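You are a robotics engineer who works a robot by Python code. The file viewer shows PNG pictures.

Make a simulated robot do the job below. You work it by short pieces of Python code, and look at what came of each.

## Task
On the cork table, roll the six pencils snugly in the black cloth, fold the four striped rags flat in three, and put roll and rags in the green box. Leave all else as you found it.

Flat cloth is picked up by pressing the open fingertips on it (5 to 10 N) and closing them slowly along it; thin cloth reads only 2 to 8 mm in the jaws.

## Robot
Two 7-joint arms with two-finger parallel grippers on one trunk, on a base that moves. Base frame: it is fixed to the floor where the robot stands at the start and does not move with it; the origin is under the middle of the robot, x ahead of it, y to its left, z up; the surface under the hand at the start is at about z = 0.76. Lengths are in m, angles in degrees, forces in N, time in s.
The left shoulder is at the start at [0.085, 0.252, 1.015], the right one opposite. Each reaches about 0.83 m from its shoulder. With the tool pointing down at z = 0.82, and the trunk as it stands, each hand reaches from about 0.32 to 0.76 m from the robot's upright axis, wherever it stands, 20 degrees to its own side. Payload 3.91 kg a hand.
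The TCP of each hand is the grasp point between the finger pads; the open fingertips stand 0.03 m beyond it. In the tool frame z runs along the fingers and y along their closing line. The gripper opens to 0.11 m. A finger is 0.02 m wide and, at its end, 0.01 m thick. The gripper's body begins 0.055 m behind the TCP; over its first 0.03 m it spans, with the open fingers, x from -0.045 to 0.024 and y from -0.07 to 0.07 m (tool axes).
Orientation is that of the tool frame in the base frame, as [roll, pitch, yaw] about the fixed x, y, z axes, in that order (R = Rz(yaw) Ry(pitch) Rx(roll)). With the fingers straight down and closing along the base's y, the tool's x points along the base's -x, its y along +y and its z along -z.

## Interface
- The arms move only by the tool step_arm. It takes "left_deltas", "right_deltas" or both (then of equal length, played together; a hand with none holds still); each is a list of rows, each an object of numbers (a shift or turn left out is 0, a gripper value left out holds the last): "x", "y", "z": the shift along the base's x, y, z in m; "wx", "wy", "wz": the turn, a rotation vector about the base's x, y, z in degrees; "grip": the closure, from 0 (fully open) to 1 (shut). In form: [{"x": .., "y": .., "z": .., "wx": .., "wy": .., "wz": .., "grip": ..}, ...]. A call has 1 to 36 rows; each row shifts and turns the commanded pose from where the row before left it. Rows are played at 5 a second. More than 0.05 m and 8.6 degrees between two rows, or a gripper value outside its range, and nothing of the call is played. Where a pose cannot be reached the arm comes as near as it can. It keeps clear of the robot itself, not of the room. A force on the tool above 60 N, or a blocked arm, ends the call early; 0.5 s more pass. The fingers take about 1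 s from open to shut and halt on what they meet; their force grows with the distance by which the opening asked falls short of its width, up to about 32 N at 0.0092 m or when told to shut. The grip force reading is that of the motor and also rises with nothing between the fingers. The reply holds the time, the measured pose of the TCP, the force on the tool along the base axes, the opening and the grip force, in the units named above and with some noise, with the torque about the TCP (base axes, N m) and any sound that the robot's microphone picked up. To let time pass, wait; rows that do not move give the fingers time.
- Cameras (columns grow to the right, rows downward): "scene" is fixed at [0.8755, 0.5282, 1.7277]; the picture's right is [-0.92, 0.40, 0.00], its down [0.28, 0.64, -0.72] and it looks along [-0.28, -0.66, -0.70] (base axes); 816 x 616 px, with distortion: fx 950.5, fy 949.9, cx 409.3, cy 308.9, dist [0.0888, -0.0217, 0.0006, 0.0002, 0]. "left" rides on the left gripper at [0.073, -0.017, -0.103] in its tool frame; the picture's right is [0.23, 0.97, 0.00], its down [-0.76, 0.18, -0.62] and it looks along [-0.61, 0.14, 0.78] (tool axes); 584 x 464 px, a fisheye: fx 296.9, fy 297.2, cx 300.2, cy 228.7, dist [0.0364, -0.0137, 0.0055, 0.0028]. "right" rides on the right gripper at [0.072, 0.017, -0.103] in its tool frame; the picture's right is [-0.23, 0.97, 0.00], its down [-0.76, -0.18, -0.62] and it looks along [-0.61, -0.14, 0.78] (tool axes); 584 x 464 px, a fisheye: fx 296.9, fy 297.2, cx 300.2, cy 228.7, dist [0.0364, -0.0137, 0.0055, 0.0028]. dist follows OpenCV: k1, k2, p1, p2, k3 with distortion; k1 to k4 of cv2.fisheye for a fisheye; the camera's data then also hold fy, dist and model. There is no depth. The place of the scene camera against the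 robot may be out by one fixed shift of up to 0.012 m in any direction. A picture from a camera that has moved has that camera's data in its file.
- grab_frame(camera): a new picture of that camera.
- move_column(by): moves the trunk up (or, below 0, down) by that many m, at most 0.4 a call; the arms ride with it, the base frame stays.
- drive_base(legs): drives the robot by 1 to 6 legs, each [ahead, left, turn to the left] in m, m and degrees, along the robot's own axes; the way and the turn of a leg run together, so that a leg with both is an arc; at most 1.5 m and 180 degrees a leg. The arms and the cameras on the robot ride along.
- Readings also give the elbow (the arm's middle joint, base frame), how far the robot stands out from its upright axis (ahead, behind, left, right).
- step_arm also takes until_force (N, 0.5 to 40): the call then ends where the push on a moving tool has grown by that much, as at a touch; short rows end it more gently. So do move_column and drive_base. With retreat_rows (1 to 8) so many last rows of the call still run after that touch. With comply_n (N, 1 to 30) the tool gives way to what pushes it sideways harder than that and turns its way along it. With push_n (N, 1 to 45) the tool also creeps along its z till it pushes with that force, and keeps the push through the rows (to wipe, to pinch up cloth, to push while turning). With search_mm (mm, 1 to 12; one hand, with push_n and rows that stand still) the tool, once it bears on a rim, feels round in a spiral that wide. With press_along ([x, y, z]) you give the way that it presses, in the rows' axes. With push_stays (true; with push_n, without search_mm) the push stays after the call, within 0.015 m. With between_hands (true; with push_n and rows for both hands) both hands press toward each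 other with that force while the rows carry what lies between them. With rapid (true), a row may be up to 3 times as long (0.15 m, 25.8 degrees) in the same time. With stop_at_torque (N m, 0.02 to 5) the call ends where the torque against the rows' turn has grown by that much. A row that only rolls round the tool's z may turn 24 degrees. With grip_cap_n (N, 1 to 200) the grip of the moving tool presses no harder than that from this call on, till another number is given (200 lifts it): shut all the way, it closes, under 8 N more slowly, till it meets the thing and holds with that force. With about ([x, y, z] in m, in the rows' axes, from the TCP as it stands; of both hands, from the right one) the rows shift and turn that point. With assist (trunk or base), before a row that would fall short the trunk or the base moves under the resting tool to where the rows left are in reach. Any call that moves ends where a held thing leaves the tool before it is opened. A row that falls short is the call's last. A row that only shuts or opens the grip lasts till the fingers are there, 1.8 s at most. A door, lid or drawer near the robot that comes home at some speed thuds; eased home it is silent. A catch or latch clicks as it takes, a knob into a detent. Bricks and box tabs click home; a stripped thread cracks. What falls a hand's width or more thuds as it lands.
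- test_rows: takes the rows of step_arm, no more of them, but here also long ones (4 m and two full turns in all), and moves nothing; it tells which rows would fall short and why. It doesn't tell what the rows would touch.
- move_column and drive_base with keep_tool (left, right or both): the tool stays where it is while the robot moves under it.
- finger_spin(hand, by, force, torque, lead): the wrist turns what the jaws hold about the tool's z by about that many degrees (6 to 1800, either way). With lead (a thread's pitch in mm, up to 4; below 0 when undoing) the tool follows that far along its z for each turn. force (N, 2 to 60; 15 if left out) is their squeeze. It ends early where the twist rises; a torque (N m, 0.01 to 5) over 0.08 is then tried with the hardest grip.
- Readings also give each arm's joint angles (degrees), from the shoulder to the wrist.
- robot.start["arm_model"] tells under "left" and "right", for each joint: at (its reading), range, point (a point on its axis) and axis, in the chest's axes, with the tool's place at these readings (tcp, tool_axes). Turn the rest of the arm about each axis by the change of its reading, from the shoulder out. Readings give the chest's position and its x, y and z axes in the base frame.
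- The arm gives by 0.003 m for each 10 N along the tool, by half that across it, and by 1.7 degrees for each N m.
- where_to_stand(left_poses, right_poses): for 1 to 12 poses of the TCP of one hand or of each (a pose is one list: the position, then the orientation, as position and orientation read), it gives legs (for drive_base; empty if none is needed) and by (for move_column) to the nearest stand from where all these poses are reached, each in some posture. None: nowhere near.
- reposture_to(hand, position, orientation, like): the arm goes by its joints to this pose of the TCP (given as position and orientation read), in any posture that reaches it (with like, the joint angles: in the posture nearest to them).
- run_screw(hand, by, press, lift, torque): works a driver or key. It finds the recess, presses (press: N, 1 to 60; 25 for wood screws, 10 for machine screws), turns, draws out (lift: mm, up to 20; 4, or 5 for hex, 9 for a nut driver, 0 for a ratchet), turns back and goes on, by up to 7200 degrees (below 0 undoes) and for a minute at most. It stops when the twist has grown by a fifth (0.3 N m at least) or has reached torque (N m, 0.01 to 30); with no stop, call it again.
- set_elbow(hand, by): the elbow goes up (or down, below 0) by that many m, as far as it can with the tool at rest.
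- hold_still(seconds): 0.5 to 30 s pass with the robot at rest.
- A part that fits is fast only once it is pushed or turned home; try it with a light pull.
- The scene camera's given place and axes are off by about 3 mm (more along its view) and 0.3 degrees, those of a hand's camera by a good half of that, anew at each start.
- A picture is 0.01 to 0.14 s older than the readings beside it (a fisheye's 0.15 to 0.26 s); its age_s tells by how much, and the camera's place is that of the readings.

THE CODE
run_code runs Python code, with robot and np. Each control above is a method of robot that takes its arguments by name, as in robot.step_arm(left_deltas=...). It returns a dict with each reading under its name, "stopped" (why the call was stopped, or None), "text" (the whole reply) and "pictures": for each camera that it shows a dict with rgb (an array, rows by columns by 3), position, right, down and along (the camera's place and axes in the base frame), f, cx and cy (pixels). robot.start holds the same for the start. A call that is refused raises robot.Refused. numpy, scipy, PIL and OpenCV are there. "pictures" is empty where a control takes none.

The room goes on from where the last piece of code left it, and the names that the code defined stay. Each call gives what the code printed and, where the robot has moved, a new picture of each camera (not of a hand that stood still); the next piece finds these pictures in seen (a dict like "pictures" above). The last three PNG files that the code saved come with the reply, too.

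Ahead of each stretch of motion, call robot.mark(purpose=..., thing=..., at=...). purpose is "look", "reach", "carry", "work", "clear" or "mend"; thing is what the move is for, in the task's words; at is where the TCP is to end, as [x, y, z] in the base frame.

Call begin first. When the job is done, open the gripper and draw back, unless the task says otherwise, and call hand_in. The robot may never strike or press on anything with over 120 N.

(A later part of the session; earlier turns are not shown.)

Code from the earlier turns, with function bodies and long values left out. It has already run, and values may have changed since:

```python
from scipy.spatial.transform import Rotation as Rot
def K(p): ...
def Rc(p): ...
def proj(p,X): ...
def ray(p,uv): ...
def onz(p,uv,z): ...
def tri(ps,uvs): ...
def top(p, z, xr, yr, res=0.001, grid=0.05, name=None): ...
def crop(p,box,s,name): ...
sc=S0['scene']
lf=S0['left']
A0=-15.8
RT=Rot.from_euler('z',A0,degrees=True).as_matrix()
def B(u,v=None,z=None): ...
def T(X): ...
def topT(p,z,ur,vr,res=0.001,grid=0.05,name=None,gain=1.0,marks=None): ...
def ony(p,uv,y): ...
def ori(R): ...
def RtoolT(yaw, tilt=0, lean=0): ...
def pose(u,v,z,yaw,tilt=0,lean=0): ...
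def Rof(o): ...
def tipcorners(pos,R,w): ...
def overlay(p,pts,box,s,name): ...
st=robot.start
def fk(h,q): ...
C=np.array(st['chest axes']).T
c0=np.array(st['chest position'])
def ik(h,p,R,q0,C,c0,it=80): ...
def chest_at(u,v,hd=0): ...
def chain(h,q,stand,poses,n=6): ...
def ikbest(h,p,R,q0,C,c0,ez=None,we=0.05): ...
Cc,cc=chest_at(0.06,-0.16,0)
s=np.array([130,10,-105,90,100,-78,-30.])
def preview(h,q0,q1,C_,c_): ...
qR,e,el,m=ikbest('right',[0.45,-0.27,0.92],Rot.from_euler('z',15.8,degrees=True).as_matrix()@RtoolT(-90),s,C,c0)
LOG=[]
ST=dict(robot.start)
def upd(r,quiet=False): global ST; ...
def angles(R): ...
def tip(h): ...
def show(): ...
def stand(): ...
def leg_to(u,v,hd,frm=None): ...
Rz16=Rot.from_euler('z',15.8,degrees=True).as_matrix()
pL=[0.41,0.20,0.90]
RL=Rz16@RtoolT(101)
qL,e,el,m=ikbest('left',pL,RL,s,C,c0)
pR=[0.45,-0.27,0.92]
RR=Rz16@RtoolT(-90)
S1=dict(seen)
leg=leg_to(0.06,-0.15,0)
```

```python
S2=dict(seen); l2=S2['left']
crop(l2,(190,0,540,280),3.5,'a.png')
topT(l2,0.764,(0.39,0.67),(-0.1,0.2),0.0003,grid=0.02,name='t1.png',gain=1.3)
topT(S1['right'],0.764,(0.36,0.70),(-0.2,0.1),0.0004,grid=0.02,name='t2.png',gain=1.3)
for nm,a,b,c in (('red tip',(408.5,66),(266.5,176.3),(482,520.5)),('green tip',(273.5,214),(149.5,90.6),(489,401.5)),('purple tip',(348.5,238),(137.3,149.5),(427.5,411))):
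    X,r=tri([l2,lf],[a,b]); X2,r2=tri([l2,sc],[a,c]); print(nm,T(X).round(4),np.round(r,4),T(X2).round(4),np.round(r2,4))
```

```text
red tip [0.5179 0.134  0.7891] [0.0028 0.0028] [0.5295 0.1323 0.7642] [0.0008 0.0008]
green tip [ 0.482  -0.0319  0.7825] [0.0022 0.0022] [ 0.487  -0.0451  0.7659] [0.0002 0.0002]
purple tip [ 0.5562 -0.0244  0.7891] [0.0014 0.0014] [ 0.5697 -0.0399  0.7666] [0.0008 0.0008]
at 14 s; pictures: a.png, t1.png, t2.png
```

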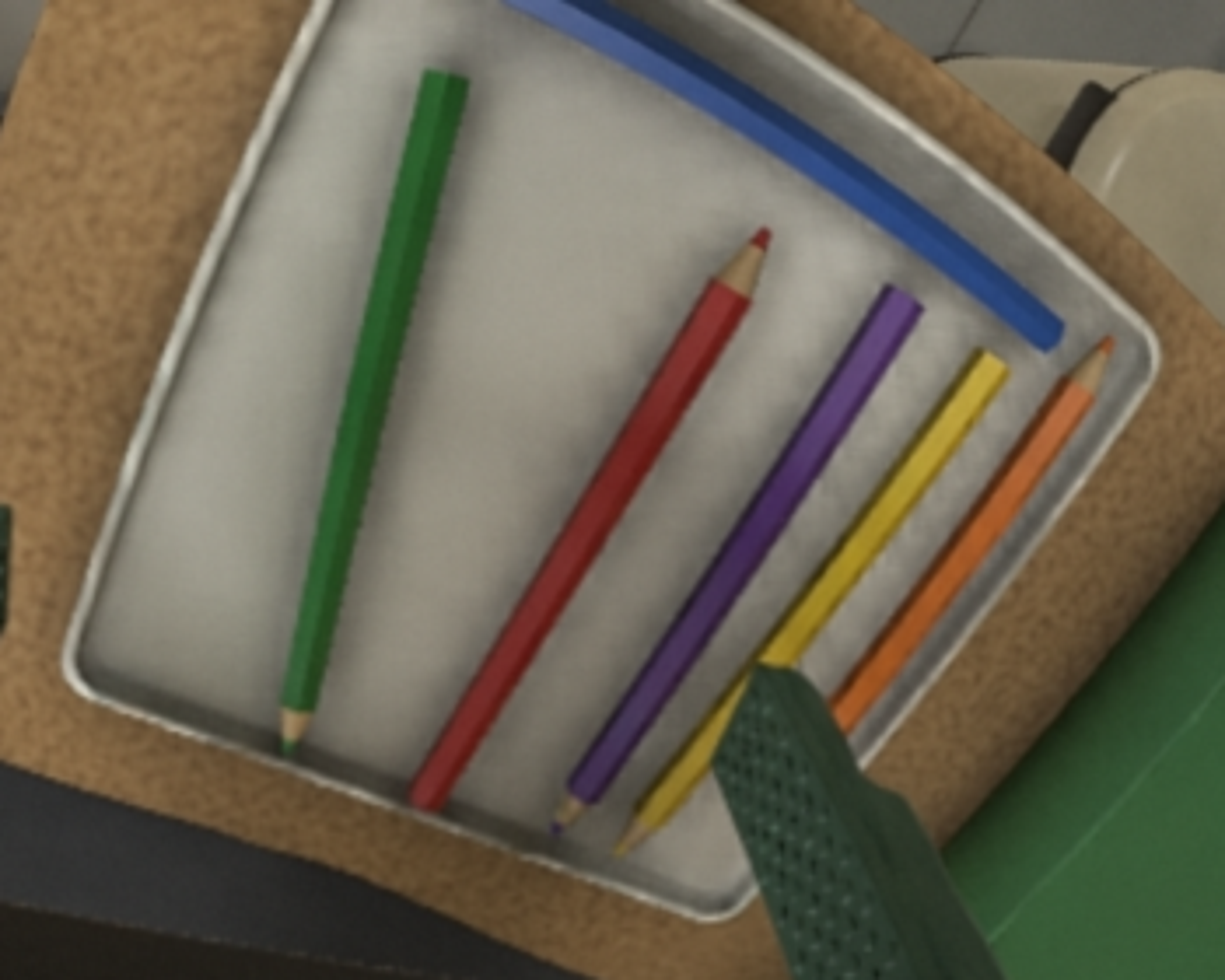

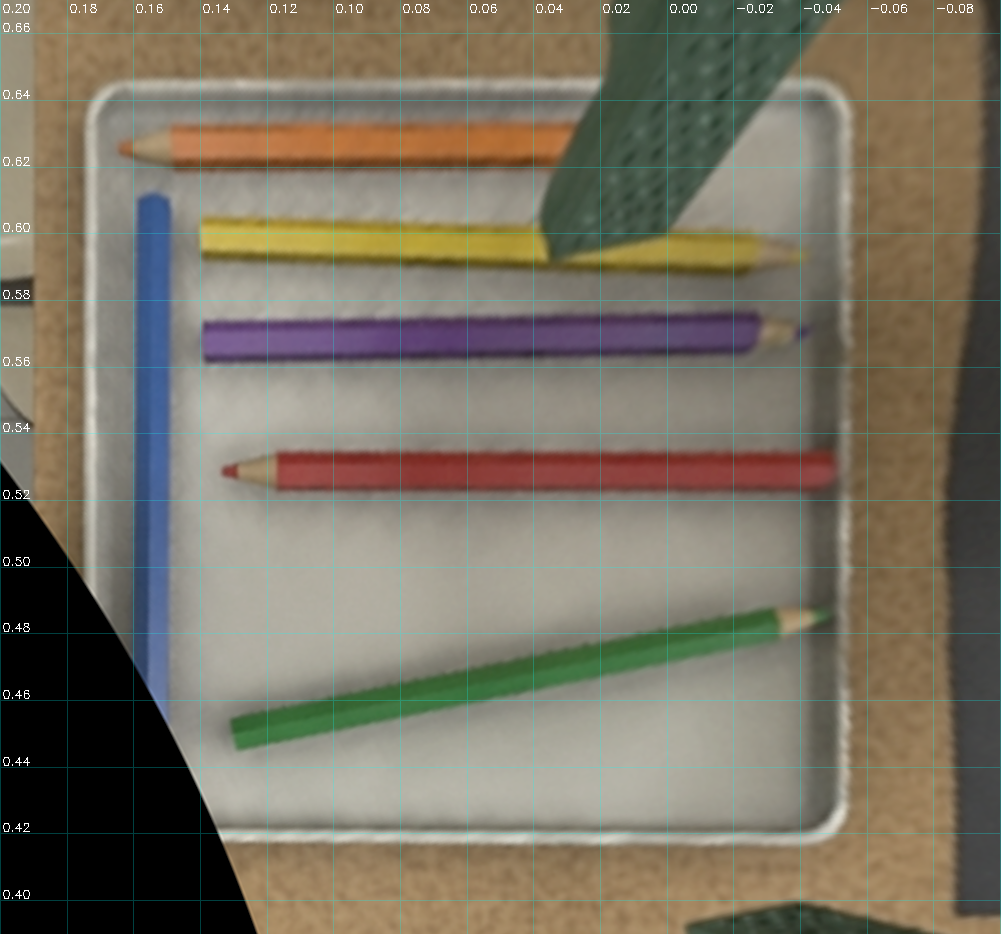

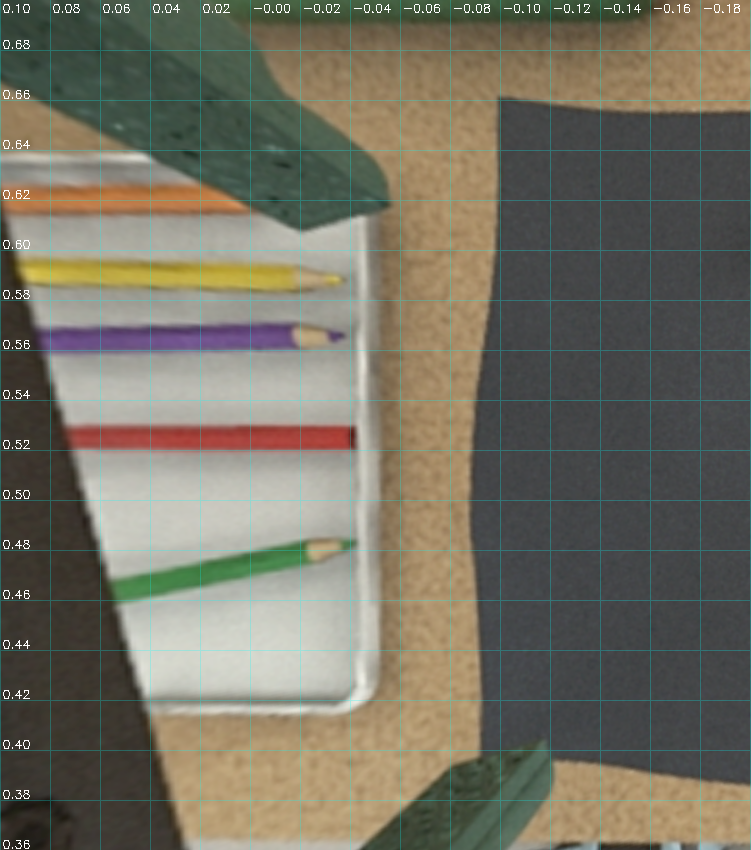

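```python
from scipy.interpolate import PchipInterpolator
CMD={}   # per hand: [u,v,z of fingertip middle, yaw, tilt, lean, opening]
def sync(h,w=None):
    a=list(angles(Rof(ST[h+'_orientation'])))
    if h in CMD: a[0]+=360*round((CMD[h][3]-a[0])/360)
    CMD[h]=np.r_[tip(h),a,(w if w is not None else CMD[h][6] if h in CMD else ST[h+'_gripper_width'])]
def tcp(c):
    R=RtoolT(*c[3:6]); return B(c[:3])-0.03*R[:,2],R
IDX=dict(u=0,v=1,z=2,yaw=3,tilt=4,lean=5,w=6)
def way(h,wps,start=None):
    c=(CMD[h] if start is None else start).copy(); ts=[0]; cs=[c.copy()]
    for wp in wps:
        for k,x in wp.items():
            if k in IDX: c[IDX[k]]=x
            elif k[0]=='d' and k[1:] in IDX: c[IDX[k[1:]]]+=x
        ts.append(ts[-1]+wp['n']); cs.append(c.copy())
    return PchipInterpolator(ts,np.array(cs))(np.arange(1,ts[-1]+1))
def rows(h,P,start=None):
    c0_=CMD[h] if start is None else start
    p0,R0=tcp(c0_); w0=c0_[6]; out=[]
    for c in P:
        p,R=tcp(c); d=p-p0; r=Rot.from_matrix(R@R0.T).as_rotvec(degrees=True)
        row=dict(x=float(d[0]),y=float(d[1]),z=float(d[2]),wx=float(r[0]),wy=float(r[1]),wz=float(r[2]))
        if abs(c[6]-w0)>1e-6: row['grip']=float(np.clip(1-c[6]/0.11,0,1))
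        out.append(row); p0,R0,w0=p,R,c[6]
    return out
def mark(purpose,thing,c): robot.mark(purpose=purpose,thing=thing,at=[round(float(a),4) for a in tcp(c)[0]])
def go(L=None,R=None,m=None,test=False,quiet=False,**kw):
    P={}
    for h,w in (('left',L),('right',R)):
        if w is not None: P[h]=w if isinstance(w,np.ndarray) else way(h,w)
    n=max(len(p) for p in P.values())
    P={h:np.r_[p,np.repeat(p[-1:],n-len(p),0)] for h,p in P.items()}
    args={h+'_deltas':rows(h,p) for h,p in P.items()}
    if test: print(robot.test_rows(**args)['text']); return
    if m: mark(m[0],m[1],list(P.values())[0][-1])
    r=robot.step_arm(**args,**kw); upd(r,quiet=True)
    for h,p in P.items():
        CMD[h]=p[-1].copy()
        if r['stopped'] or 'push_n' in kw: sync(h)
    extra=[l for l in r['text'].split('\n') if not any(l.startswith(k) for k in ('t:','left_','right_','trunk t','robot x','stands out','chest '))]
    if extra: print('  ',extra)
    if not quiet:
        for h in P: print(' t=%.1f'%ST['t'],h,'tip',tip(h).round(4),'err',((tip(h)-CMD[h][:3])*1000).round(1),'ang',np.round(angles(Rof(ST[h+'_orientation'])),1),'w %.4f gf %.1f'%(ST[h+'_gripper_width'],ST[h+'_grip_force']),'F',T(ST[h+'_force']).round(1),'q',np.round(ST[h+'_joint angles']).astype(int))
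    return r
sync('left');sync('right')
go(L=[dict(u=0.468,v=0.043,z=0.81,yaw=101.4,tilt=0,lean=0,w=0.04,n=4),dict(z=0.774,w=0.03,n=3)],m=('reach','green pencil'))
r=go(L=[dict(z=0.755,n=8)],until_force=2.0)
```

```text
["left joints allow a turn about the tool's z of: [170.0, -170.0]"]
 t=15.4 left tip [0.4678 0.0429 0.7743] err [-0.2 -0.1  0.3] ang [101.6  -0.    0. ] w 0.0309 gf 0.0 F [-0.1  0.2  0. ] q [128  50 -98 130  88 -85   1]
STOPPED: stopped in row 6 (left hand): the force on the tool changed by as much as was asked; the commanded pose now lies on the row's line, as far along as the tool got
   ["left joints allow a turn about the tool's z of: [170.0, -170.0]", "stopped in row 6 (left hand): the force on the tool changed by as much as was asked; the commanded pose now lies on the row's line, as far along as the tool got"]
 t=17.0 left tip [0.4676 0.0433 0.7651] err [0. 0. 0.] ang [101.6  -0.1   0. ] w 0.0309 gf 0.1 F [-0.1  0.4  0.7] q [127  50 -98 130  87 -84   1]
at 17 s; pictures: scene, left
```

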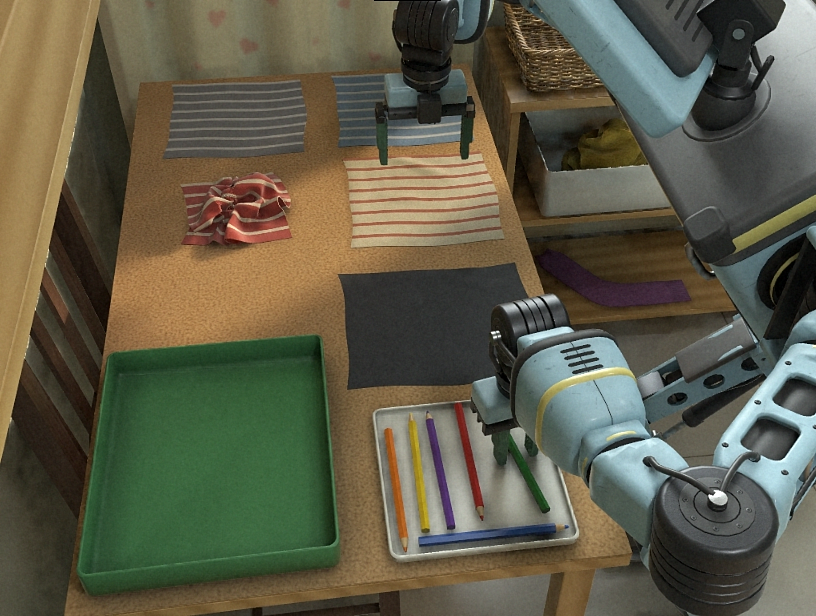

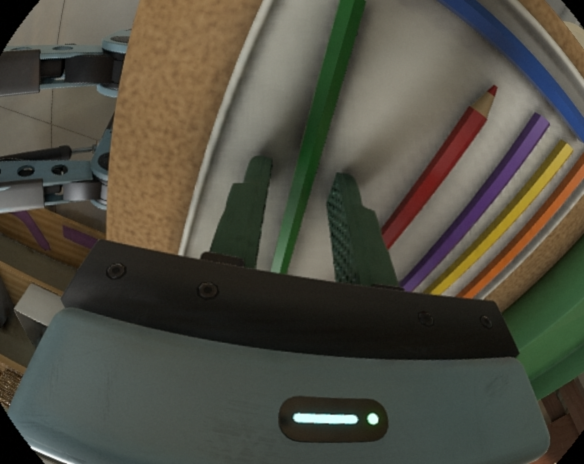

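```python
mark('reach','green pencil',CMD['left'])
go(L=[dict(z=0.7658,w=0.0,n=1),dict(n=4)],grip_cap_n=12)
go(L=[dict(z=0.80,n=3),dict(u=0.54,v=-0.12,z=0.825,yaw=93,n=5),dict(u=0.573,v=-0.201,z=0.795,yaw=90,n=4),dict(z=0.773,n=3)],m=('carry','green pencil'))
```

```text
["left joints allow a turn about the tool's z of: [170.0, -170.0]"]
 t=19.6 left tip [0.4672 0.0434 0.7661] err [-0.4  0.1  0.3] ang [101.6  -0.    0. ] w 0.0104 gf 12.5 F [-0.   0.1  0. ] q [127  50 -98 130  87 -84   1]
   ["left joints allow a turn about the tool's z of: [160.0, -180.0]"]
 t=22.9 left tip [ 0.5731 -0.2012  0.7729] err [ 0.1 -0.2 -0.1] ang [89.9  0.  -0.2] w 0.0104 gf 12.9 F [ 0.1  0.1 -0.1] q [126   3 -95  82  92 -85 -12]
at 23 s; pictures: scene, left
```

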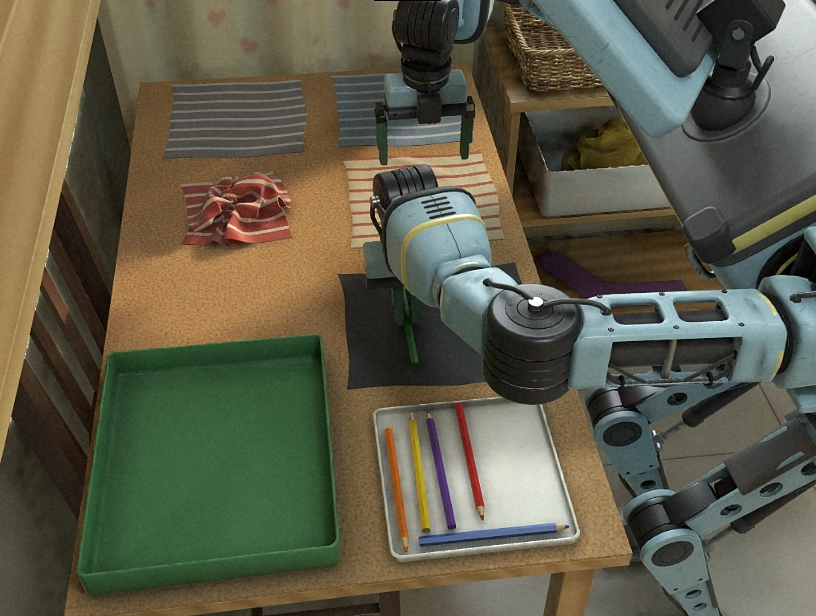

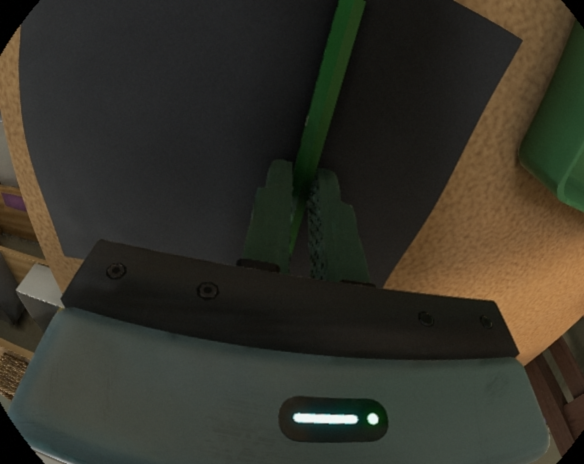

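```python
_go=go
def go(*a,**k):
    import io,contextlib
    b=io.StringIO()
    with contextlib.redirect_stdout(b): r=_go(*a,**k)
    out=b.getvalue()
    import re
    out=re.sub(r"[\"'](left|right) joints allow a turn about the tool's z of: \[[^\]]*\][\"'],? ?","",out).replace("   []\n","")
    print(out,end=''); return r
mark('carry','green pencil',CMD['left'])
go(L=[dict(z=0.757,n=8)],until_force=1.5)
zc=CMD['left'][2]
go(L=[dict(dz=0.0005,w=0.017,n=1),dict(n=1)],m=('clear','green pencil'))
go(L=[dict(z=0.80,n=3),dict(u=0.545,v=-0.05,z=0.825,w=0.028,n=5),dict(u=0.529,v=0.043,z=0.80,n=4),dict(z=0.785,n=2)],m=('reach','red pencil'))
topT(seen['left'],0.770,(0.45,0.67),(-0.06,0.2),0.0003,grid=0.02,name='t1.png',gain=1.3)
topT(seen['scene'],0.766,(0.35,0.70),(-0.36,0.22),0.0005,grid=0.02,name='t2.png',gain=1.3)
```

```text
STOPPED: stopped in row 7 (left hand): the force on the tool changed by as much as was asked; the commanded pose now lies on the row's line, as far along as the tool got
   ["stopped in row 7 (left hand): the force on the tool changed by as much as was asked; the commanded pose now lies on the row's line, as far along as the tool got"]
 t=24.8 left tip [ 0.5734 -0.201   0.7627] err [0. 0. 0.] ang [89.9  0.  -0.1] w 0.0104 gf 12.3 F [-0.1 -0.3  0.7] q [125   3 -96  82  91 -84 -12]
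 t=25.4 left tip [ 0.5733 -0.2011  0.7627] err [-0.1 -0.  -0.5] ang [89.9  0.  -0.1] w 0.0174 gf 0.0 F [-0.4 -0.1  0.1] q [125   3 -96  82  91 -84 -12]
 t=28.5 left tip [0.5286 0.0433 0.7848] err [-0.4  0.3 -0.2] ang [89.8  0.2 -0.1] w 0.0268 gf 0.1 F [-0.2  0.3  0.2] q [127  46 -95 117  90 -86 -20]
at 28 s; pictures: scene, left, t1.png, t2.png
```

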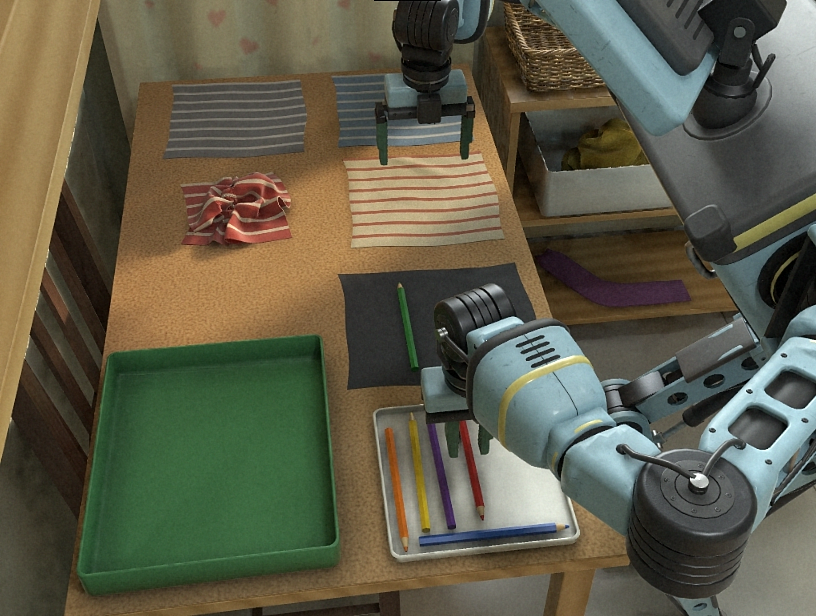

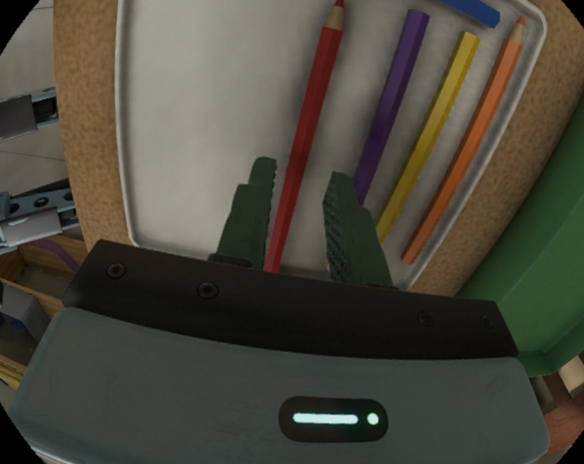

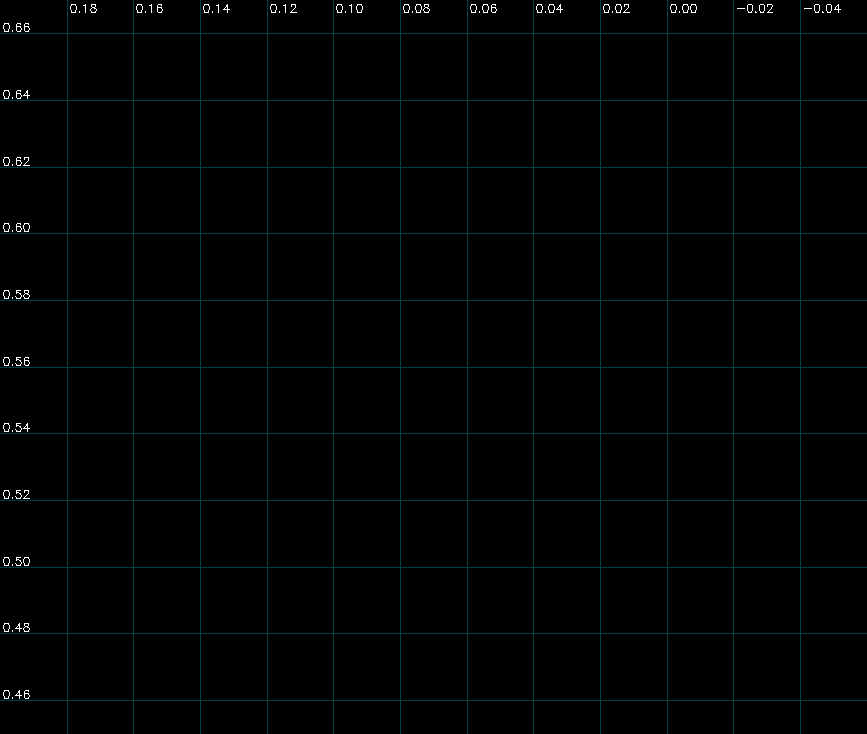

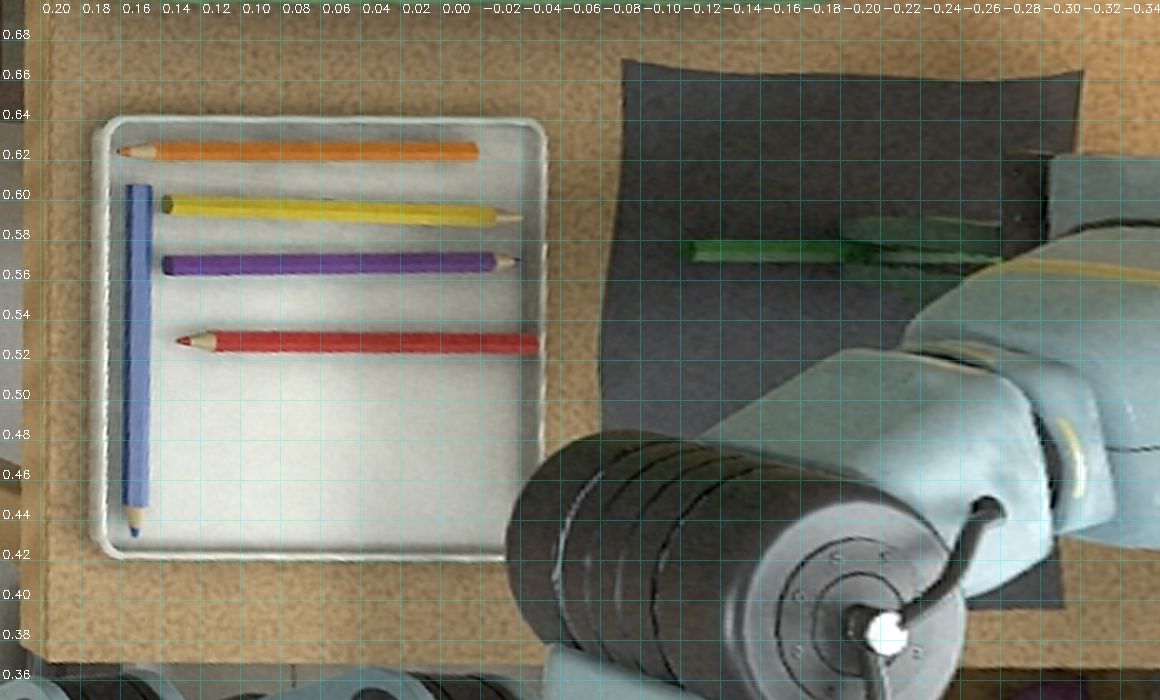

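```python
def cam(n): return robot.grab_frame(camera=n)['pictures'][n]
go(L=[dict(z=0.7662,n=4)],m=('reach','red pencil'))
go(L=[dict(w=0.0,n=1),dict(n=3)],grip_cap_n=12)
go(L=[dict(z=0.80,n=3),dict(u=0.54,v=-0.12,z=0.82,n=5),dict(u=0.550,v=-0.203,z=0.79,yaw=90,n=4),dict(z=0.7636,n=5)],m=('carry','red pencil'))
go(L=[dict(w=0.0145,n=1),dict(n=1)],m=('clear','red pencil'))
go(L=[dict(z=0.80,n=3),dict(u=0.56,v=-0.05,z=0.825,w=0.02,n=5),dict(u=0.569,v=0.049,z=0.80,yaw=90.8,n=4),dict(z=0.785,n=2)],m=('reach','purple pencil'))
topT(cam('left'),0.770,(0.45,0.67),(-0.06,0.2),0.0003,grid=0.02,name='t1.png',gain=1.3)
topT(cam('scene'),0.767,(0.48,0.70),(-0.36,-0.04),0.0003,grid=0.02,name='t2.png',gain=1.3)
```

```text
t=29.5 left tip [0.5287 0.0434 0.7664] err [-0.3  0.4  0.2] ang [89.9  0.2 -0.1] w 0.0268 gf 0.0 F [-0.1 -0.   0.1] q [125  46 -96 116  88 -85 -20]
 t=31.7 left tip [0.5287 0.0434 0.7665] err [-0.3  0.4  0.3] ang [89.9  0.2 -0.1] w 0.0107 gf 10.8 F [0.1 0.  0. ] q [125  46 -96 116  88 -85 -20]
 t=35.5 left tip [ 0.5496 -0.2027  0.7638] err [-0.4  0.3  0.2] ang [89.9  0.   0. ] w 0.0107 gf 10.9 F [-0.5  0.2 -0.1] q [125   4 -95  87  90 -85  -8]
 t=36.1 left tip [ 0.5496 -0.2028  0.7636] err [-0.4  0.2  0. ] ang [89.9  0.   0. ] w 0.0146 gf 0.0 F [-0.5  0.2  0. ] q [125   4 -95  87  90 -85  -8]
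 t=39.3 left tip [0.5689 0.05   0.7849] err [-0.1  1.  -0.1] ang [90.4 -0.  -0.2] w 0.0205 gf 0.0 F [-0.1  0.3 -0.2] q [126  44 -94 108  90 -87 -26]
at 39 s; pictures: scene, left, t1.png, t2.png
```

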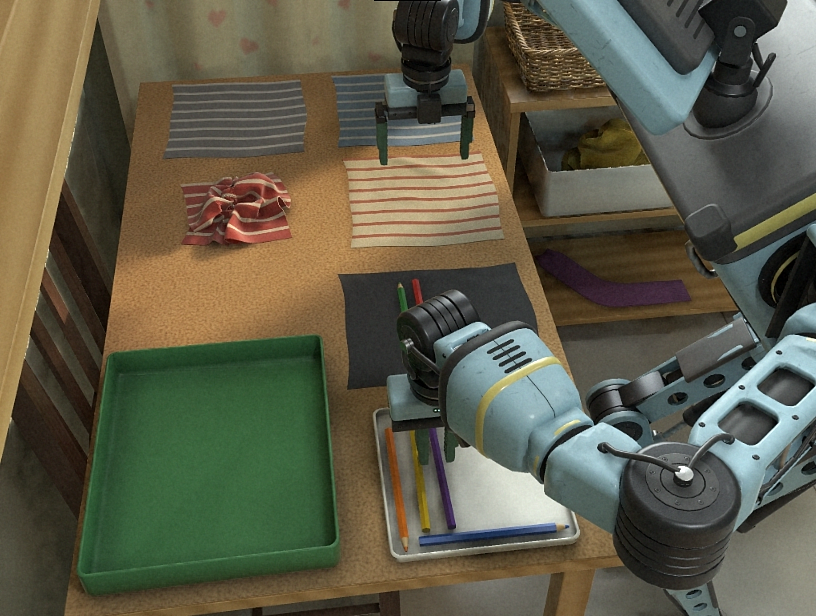

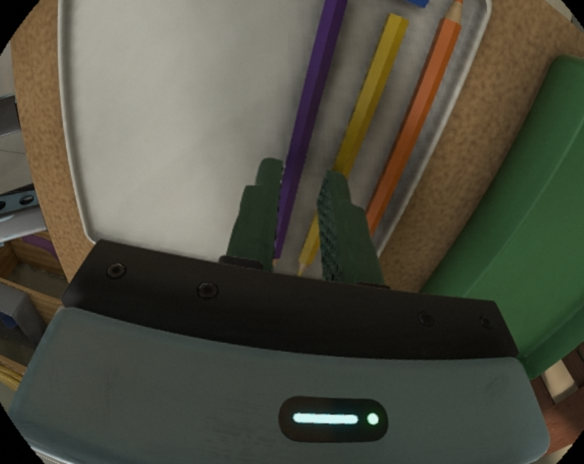

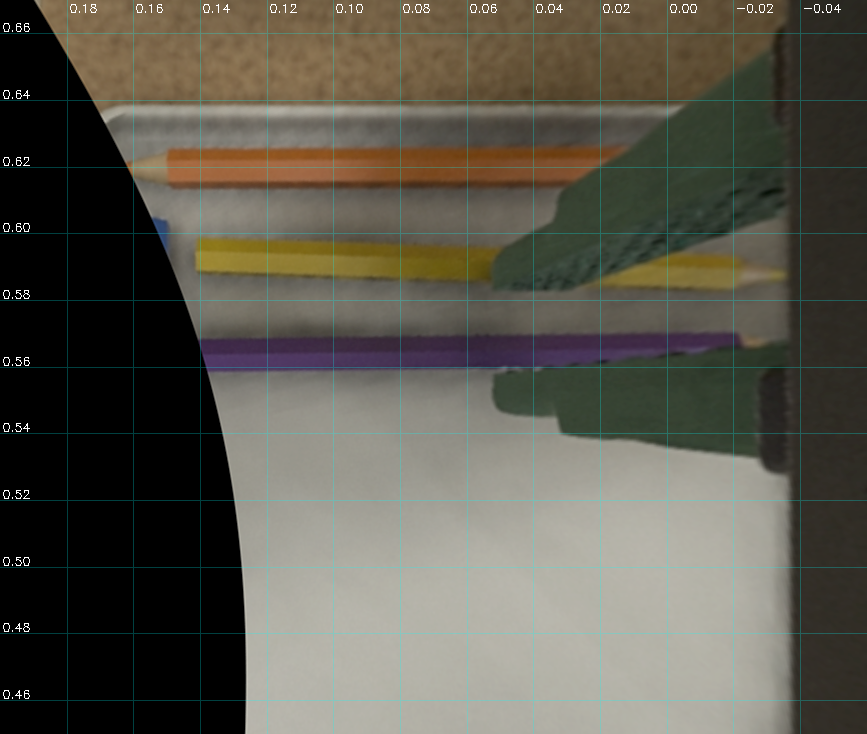

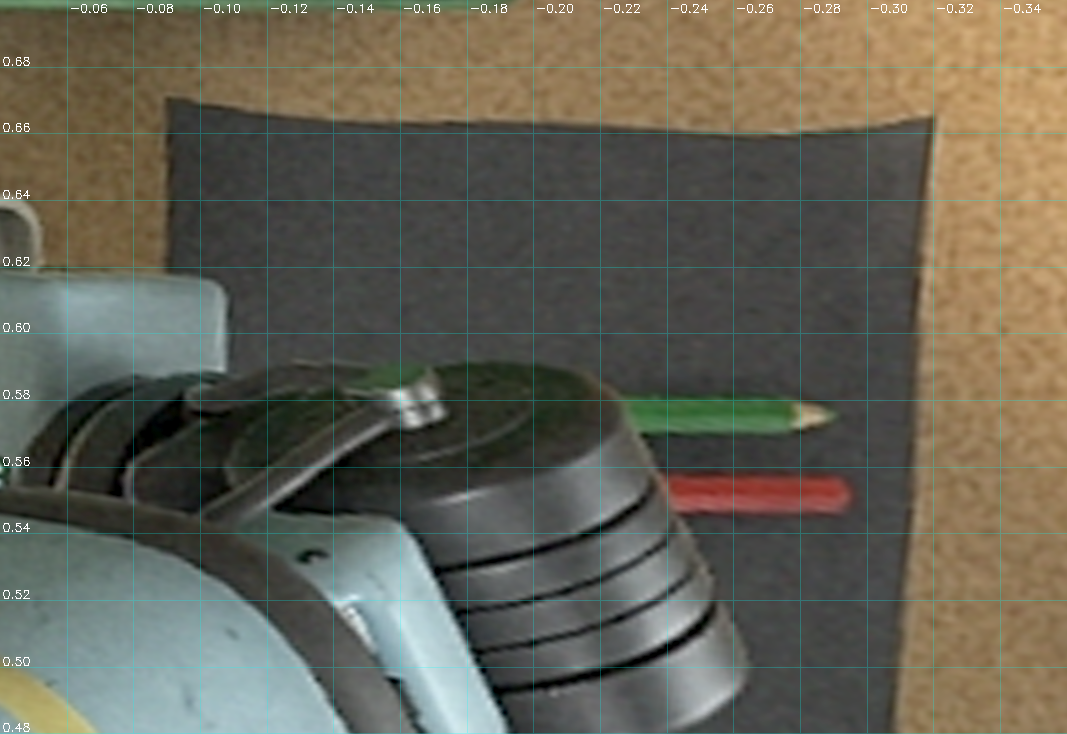

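```python
go(L=[dict(u=0.5645,z=0.778,w=0.017,n=2),dict(z=0.7662,n=3)],m=('reach','purple pencil'))
go(L=[dict(w=0.0,n=1),dict(n=3)],grip_cap_n=12)
go(L=[dict(z=0.80,n=3),dict(u=0.563,v=-0.12,z=0.82,n=5),dict(u=0.5617,v=-0.203,z=0.795,yaw=90,n=4),dict(z=0.778,n=4)],m=('carry','purple pencil'))
topT(cam('left'),0.767,(0.50,0.67),(-0.3,-0.06),0.0003,grid=0.02,name='t1.png',gain=1.6)
```

```text
t=40.7 left tip [0.5642 0.0496 0.7662] err [-0.3  0.6  0. ] ang [90.9 -0.  -0.2] w 0.0177 gf 0.2 F [-0.2  0.4  0. ] q [124  44 -95 109  88 -85 -25]
 t=42.0 left tip [0.5643 0.0496 0.766 ] err [-0.2  0.6 -0.2] ang [90.9 -0.  -0.2] w 0.0107 gf 11.6 F [-0.2  0.4  0.2] q [124  44 -95 109  88 -85 -25]
 t=45.5 left tip [ 0.5612 -0.2029  0.7775] err [-0.5  0.1 -0.5] ang [90.1  0.1 -0. ] w 0.0107 gf 11.5 F [0.  0.  0.1] q [126   3 -95  84  92 -86 -10]
at 46 s; pictures: scene, left, t1.png
```

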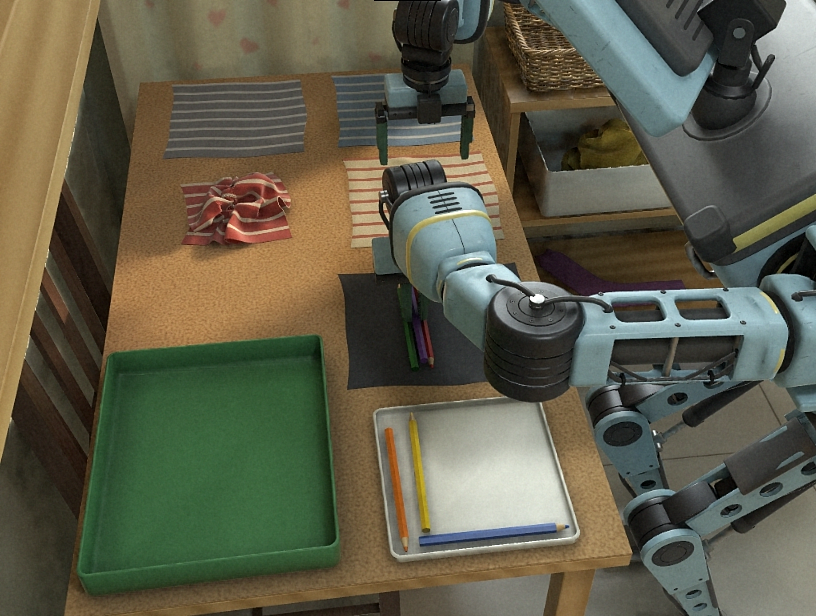

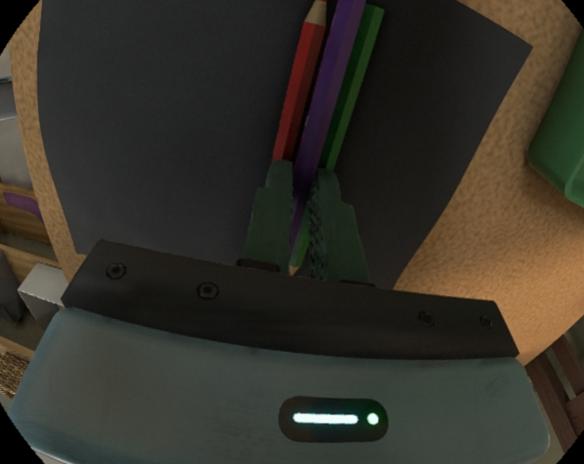

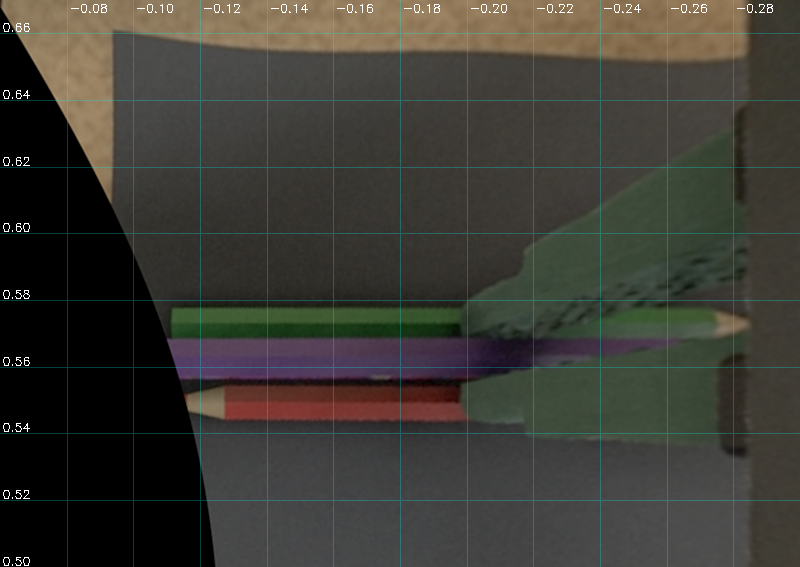

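```python
go(L=[dict(z=0.7725,n=2)],m=('carry','purple pencil'))
go(L=[dict(w=0.0155,n=1),dict(n=1)],m=('clear','purple pencil'))
go(L=[dict(z=0.80,n=2),dict(u=0.58,v=-0.05,z=0.825,w=0.02,n=5),dict(u=0.590,v=0.050,z=0.795,yaw=88,n=4),dict(z=0.7662,n=5)],m=('reach','yellow pencil'))
go(L=[dict(w=0.0,n=1),dict(n=3)],grip_cap_n=12)
go(L=[dict(z=0.80,n=3),dict(u=0.575,v=-0.12,z=0.825,n=5),dict(u=0.5672,v=-0.202,z=0.80,yaw=90,n=4),dict(z=0.782,n=3)],m=('carry','yellow pencil'))
topT(cam('left'),0.767,(0.50,0.67),(-0.3,-0.06),0.0003,grid=0.02,name='t1.png',gain=1.6)
```

```text
t=46.4 left tip [ 0.561  -0.203   0.7724] err [-0.7 -0.  -0.1] ang [90.1  0.1 -0. ] w 0.0107 gf 11.5 F [-0.2  0.3 -0.5] q [126   3 -95  84  91 -85 -10]
 t=47.1 left tip [ 0.561  -0.2031  0.7724] err [-0.7 -0.1 -0.1] ang [89.8  0.1  0. ] w 0.0156 gf 0.0 F [-0.2  0.4  0.2] q [126   3 -95  84  91 -85 -10]
 t=50.7 left tip [0.59   0.0506 0.7657] err [ 0.   0.6 -0.5] ang [88.1  0.1 -0.3] w 0.0187 gf 0.0 F [-0.4  0.5  0. ] q [125  42 -95 103  89 -85 -32]
 t=52.4 left tip [0.59   0.0506 0.7658] err [ 0.   0.6 -0.4] ang [88.1  0.1 -0.3] w 0.0104 gf 14.2 F [-0.3  0.4  0. ] q [125  42 -95 103  89 -85 -32]
 t=55.7 left tip [ 0.5671 -0.2021  0.7814] err [-0.1 -0.1 -0.6] ang [89.6 -0.   0.1] w 0.0104 gf 13.7 F [-0.5  0.5 -0.2] q [126   3 -94  83  92 -86 -11]
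at 56 s; pictures: scene, left, t1.png
```

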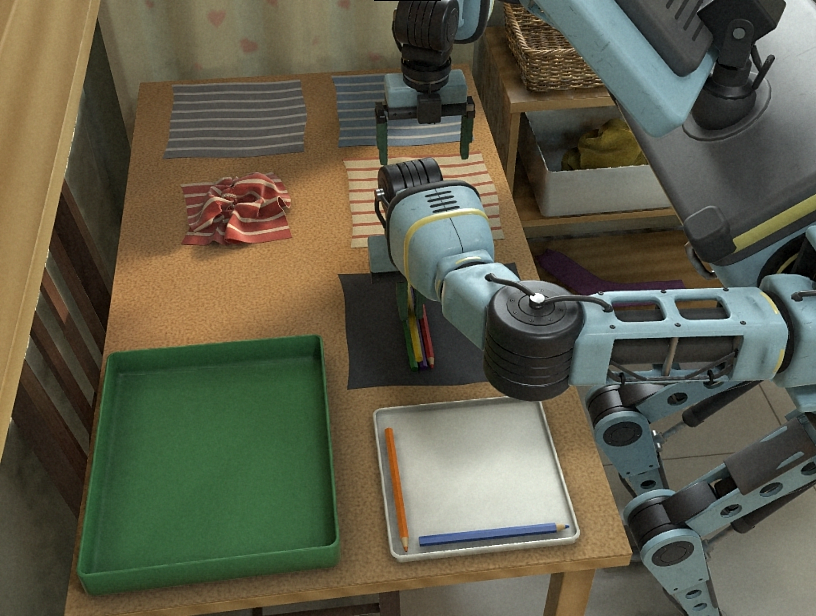

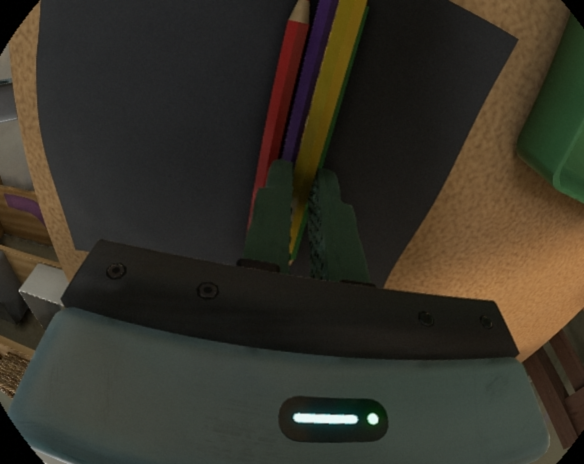

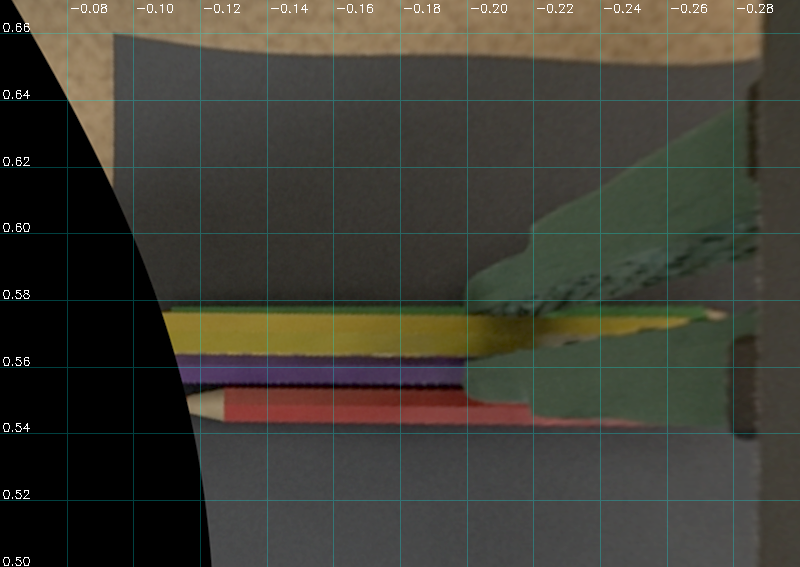

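```python
go(L=[dict(u=0.5668,z=0.7728,n=3)],m=('carry','yellow pencil'))
go(L=[dict(w=0.0155,n=1),dict(n=1)],m=('clear','yellow pencil'))
go(L=[dict(z=0.805,n=2),dict(u=0.60,v=-0.04,z=0.825,w=0.022,n=5),dict(u=0.614,v=0.075,z=0.80,yaw=90,n=4),dict(z=0.782,n=3)],m=('reach','orange pencil'))
l=cam('left')
topT(l,0.770,(0.56,0.67),(-0.04,0.2),0.0002,grid=0.01,name='t1.png',gain=1.3)
topT(l,0.776,(0.56,0.67),(-0.04,0.2),0.0002,grid=0.01,name='t2.png',gain=1.3)
```

```text
t=56.6 left tip [ 0.5668 -0.2023  0.7726] err [ 0.  -0.3 -0.2] ang [89.6  0.   0. ] w 0.0104 gf 14.5 F [-0.5  0.3 -0.1] q [126   3 -95  83  91 -85 -11]
 t=57.4 left tip [ 0.5668 -0.2023  0.7726] err [ 0.  -0.3 -0.2] ang [89.6  0.   0. ] w 0.0156 gf 0.0 F [-0.5  0.4  0. ] q [126   3 -95  83  91 -85 -11]
 t=60.6 left tip [0.6141 0.0754 0.7814] err [ 0.1  0.4 -0.6] ang [90.   0.1  0.1] w 0.0216 gf 0.1 F [-0.   0.1  0.1] q [127  42 -95  97  91 -86 -36]
at 61 s; pictures: scene, left, t1.png, t2.png
```

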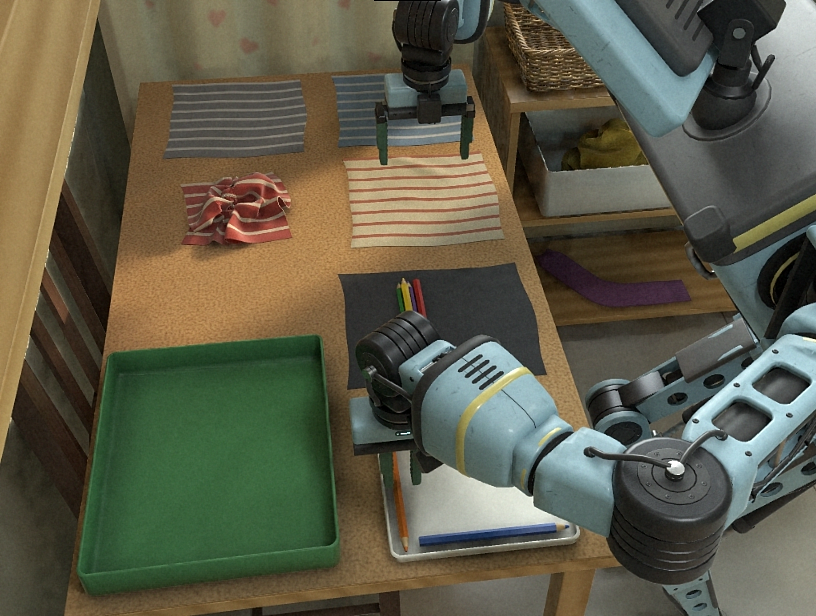

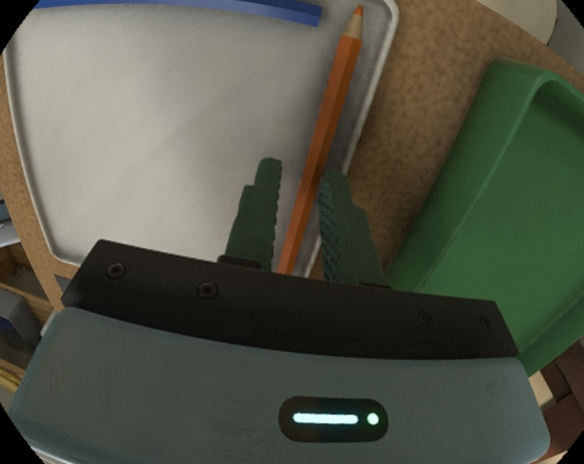

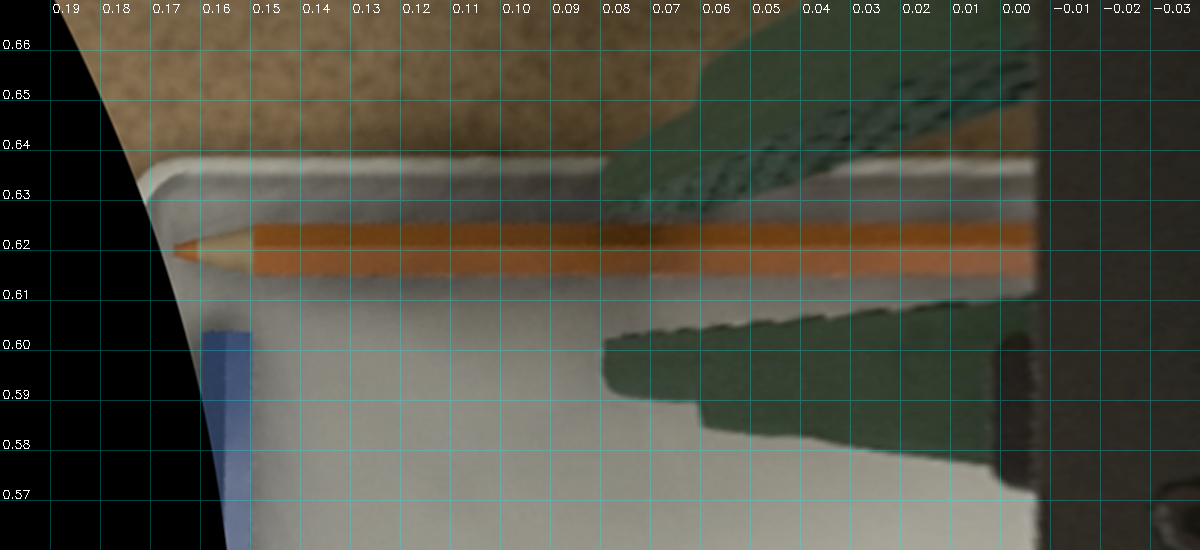

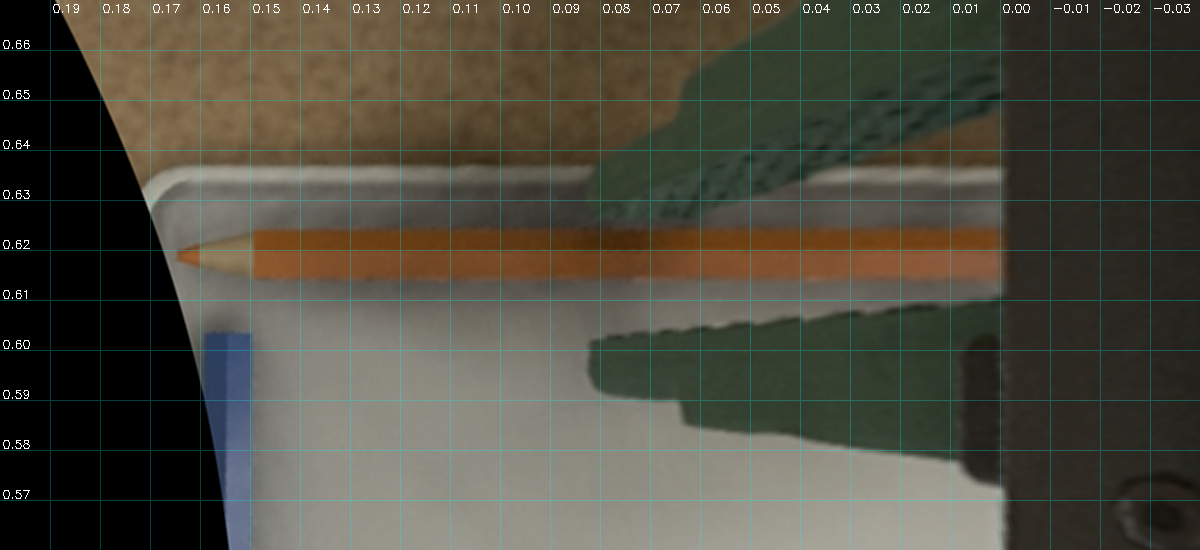

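```python
go(L=[dict(u=0.613,z=0.775,n=2),dict(u=0.6115,z=0.771,n=2),dict(u=0.610,z=0.7662,n=2)],m=('reach','orange pencil'),until_force=5)
```

```text
t=62.1 left tip [0.6097 0.0748 0.766 ] err [-0.3 -0.2 -0.2] ang [90.   0.1 -0. ] w 0.0216 gf 0.0 F [-0.2  0.2  0.1] q [125  43 -96  98  90 -85 -35]
at 62 s; pictures: scene, left
```

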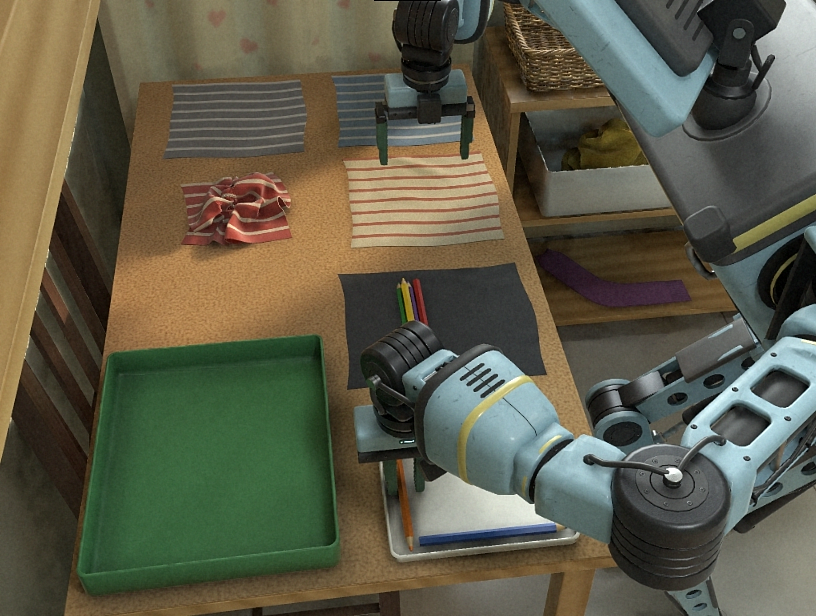

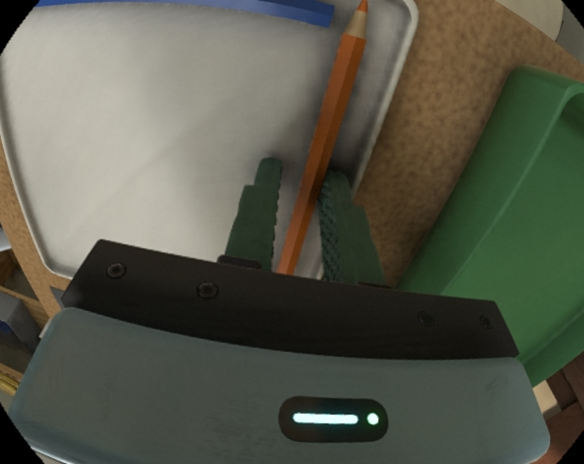

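```python
go(L=[dict(w=0.0,n=1),dict(u=0.613,n=2),dict(n=1)],grip_cap_n=12,m=('reach','orange pencil'))
go(L=[dict(z=0.80,n=3),dict(u=0.575,v=-0.10,z=0.83,n=6),dict(u=0.5545,v=-0.201,z=0.805,yaw=90,n=4),dict(z=0.79,n=3)],m=('carry','orange pencil'))
topT(cam('left'),0.773,(0.50,0.67),(-0.3,-0.06),0.0003,grid=0.02,name='t1.png',gain=1.6)
crop(cam('scene'),(380,260,460,390),7,'a.png')
```

```text
t=64.1 left tip [0.6125 0.0748 0.766 ] err [-0.5 -0.2 -0.2] ang [90.1  0.1 -0. ] w 0.0104 gf 14.1 F [-0.2  0.2  0.1] q [125  42 -95  97  90 -85 -35]
 t=67.7 left tip [ 0.5543 -0.201   0.7892] err [-0.2 -0.  -0.8] ang [90.   0.3 -0. ] w 0.0104 gf 14.4 F [-0.4  0.2  0.1] q [128   4 -94  86  93 -86  -8]
at 68 s; pictures: scene, left, t1.png, a.png
```

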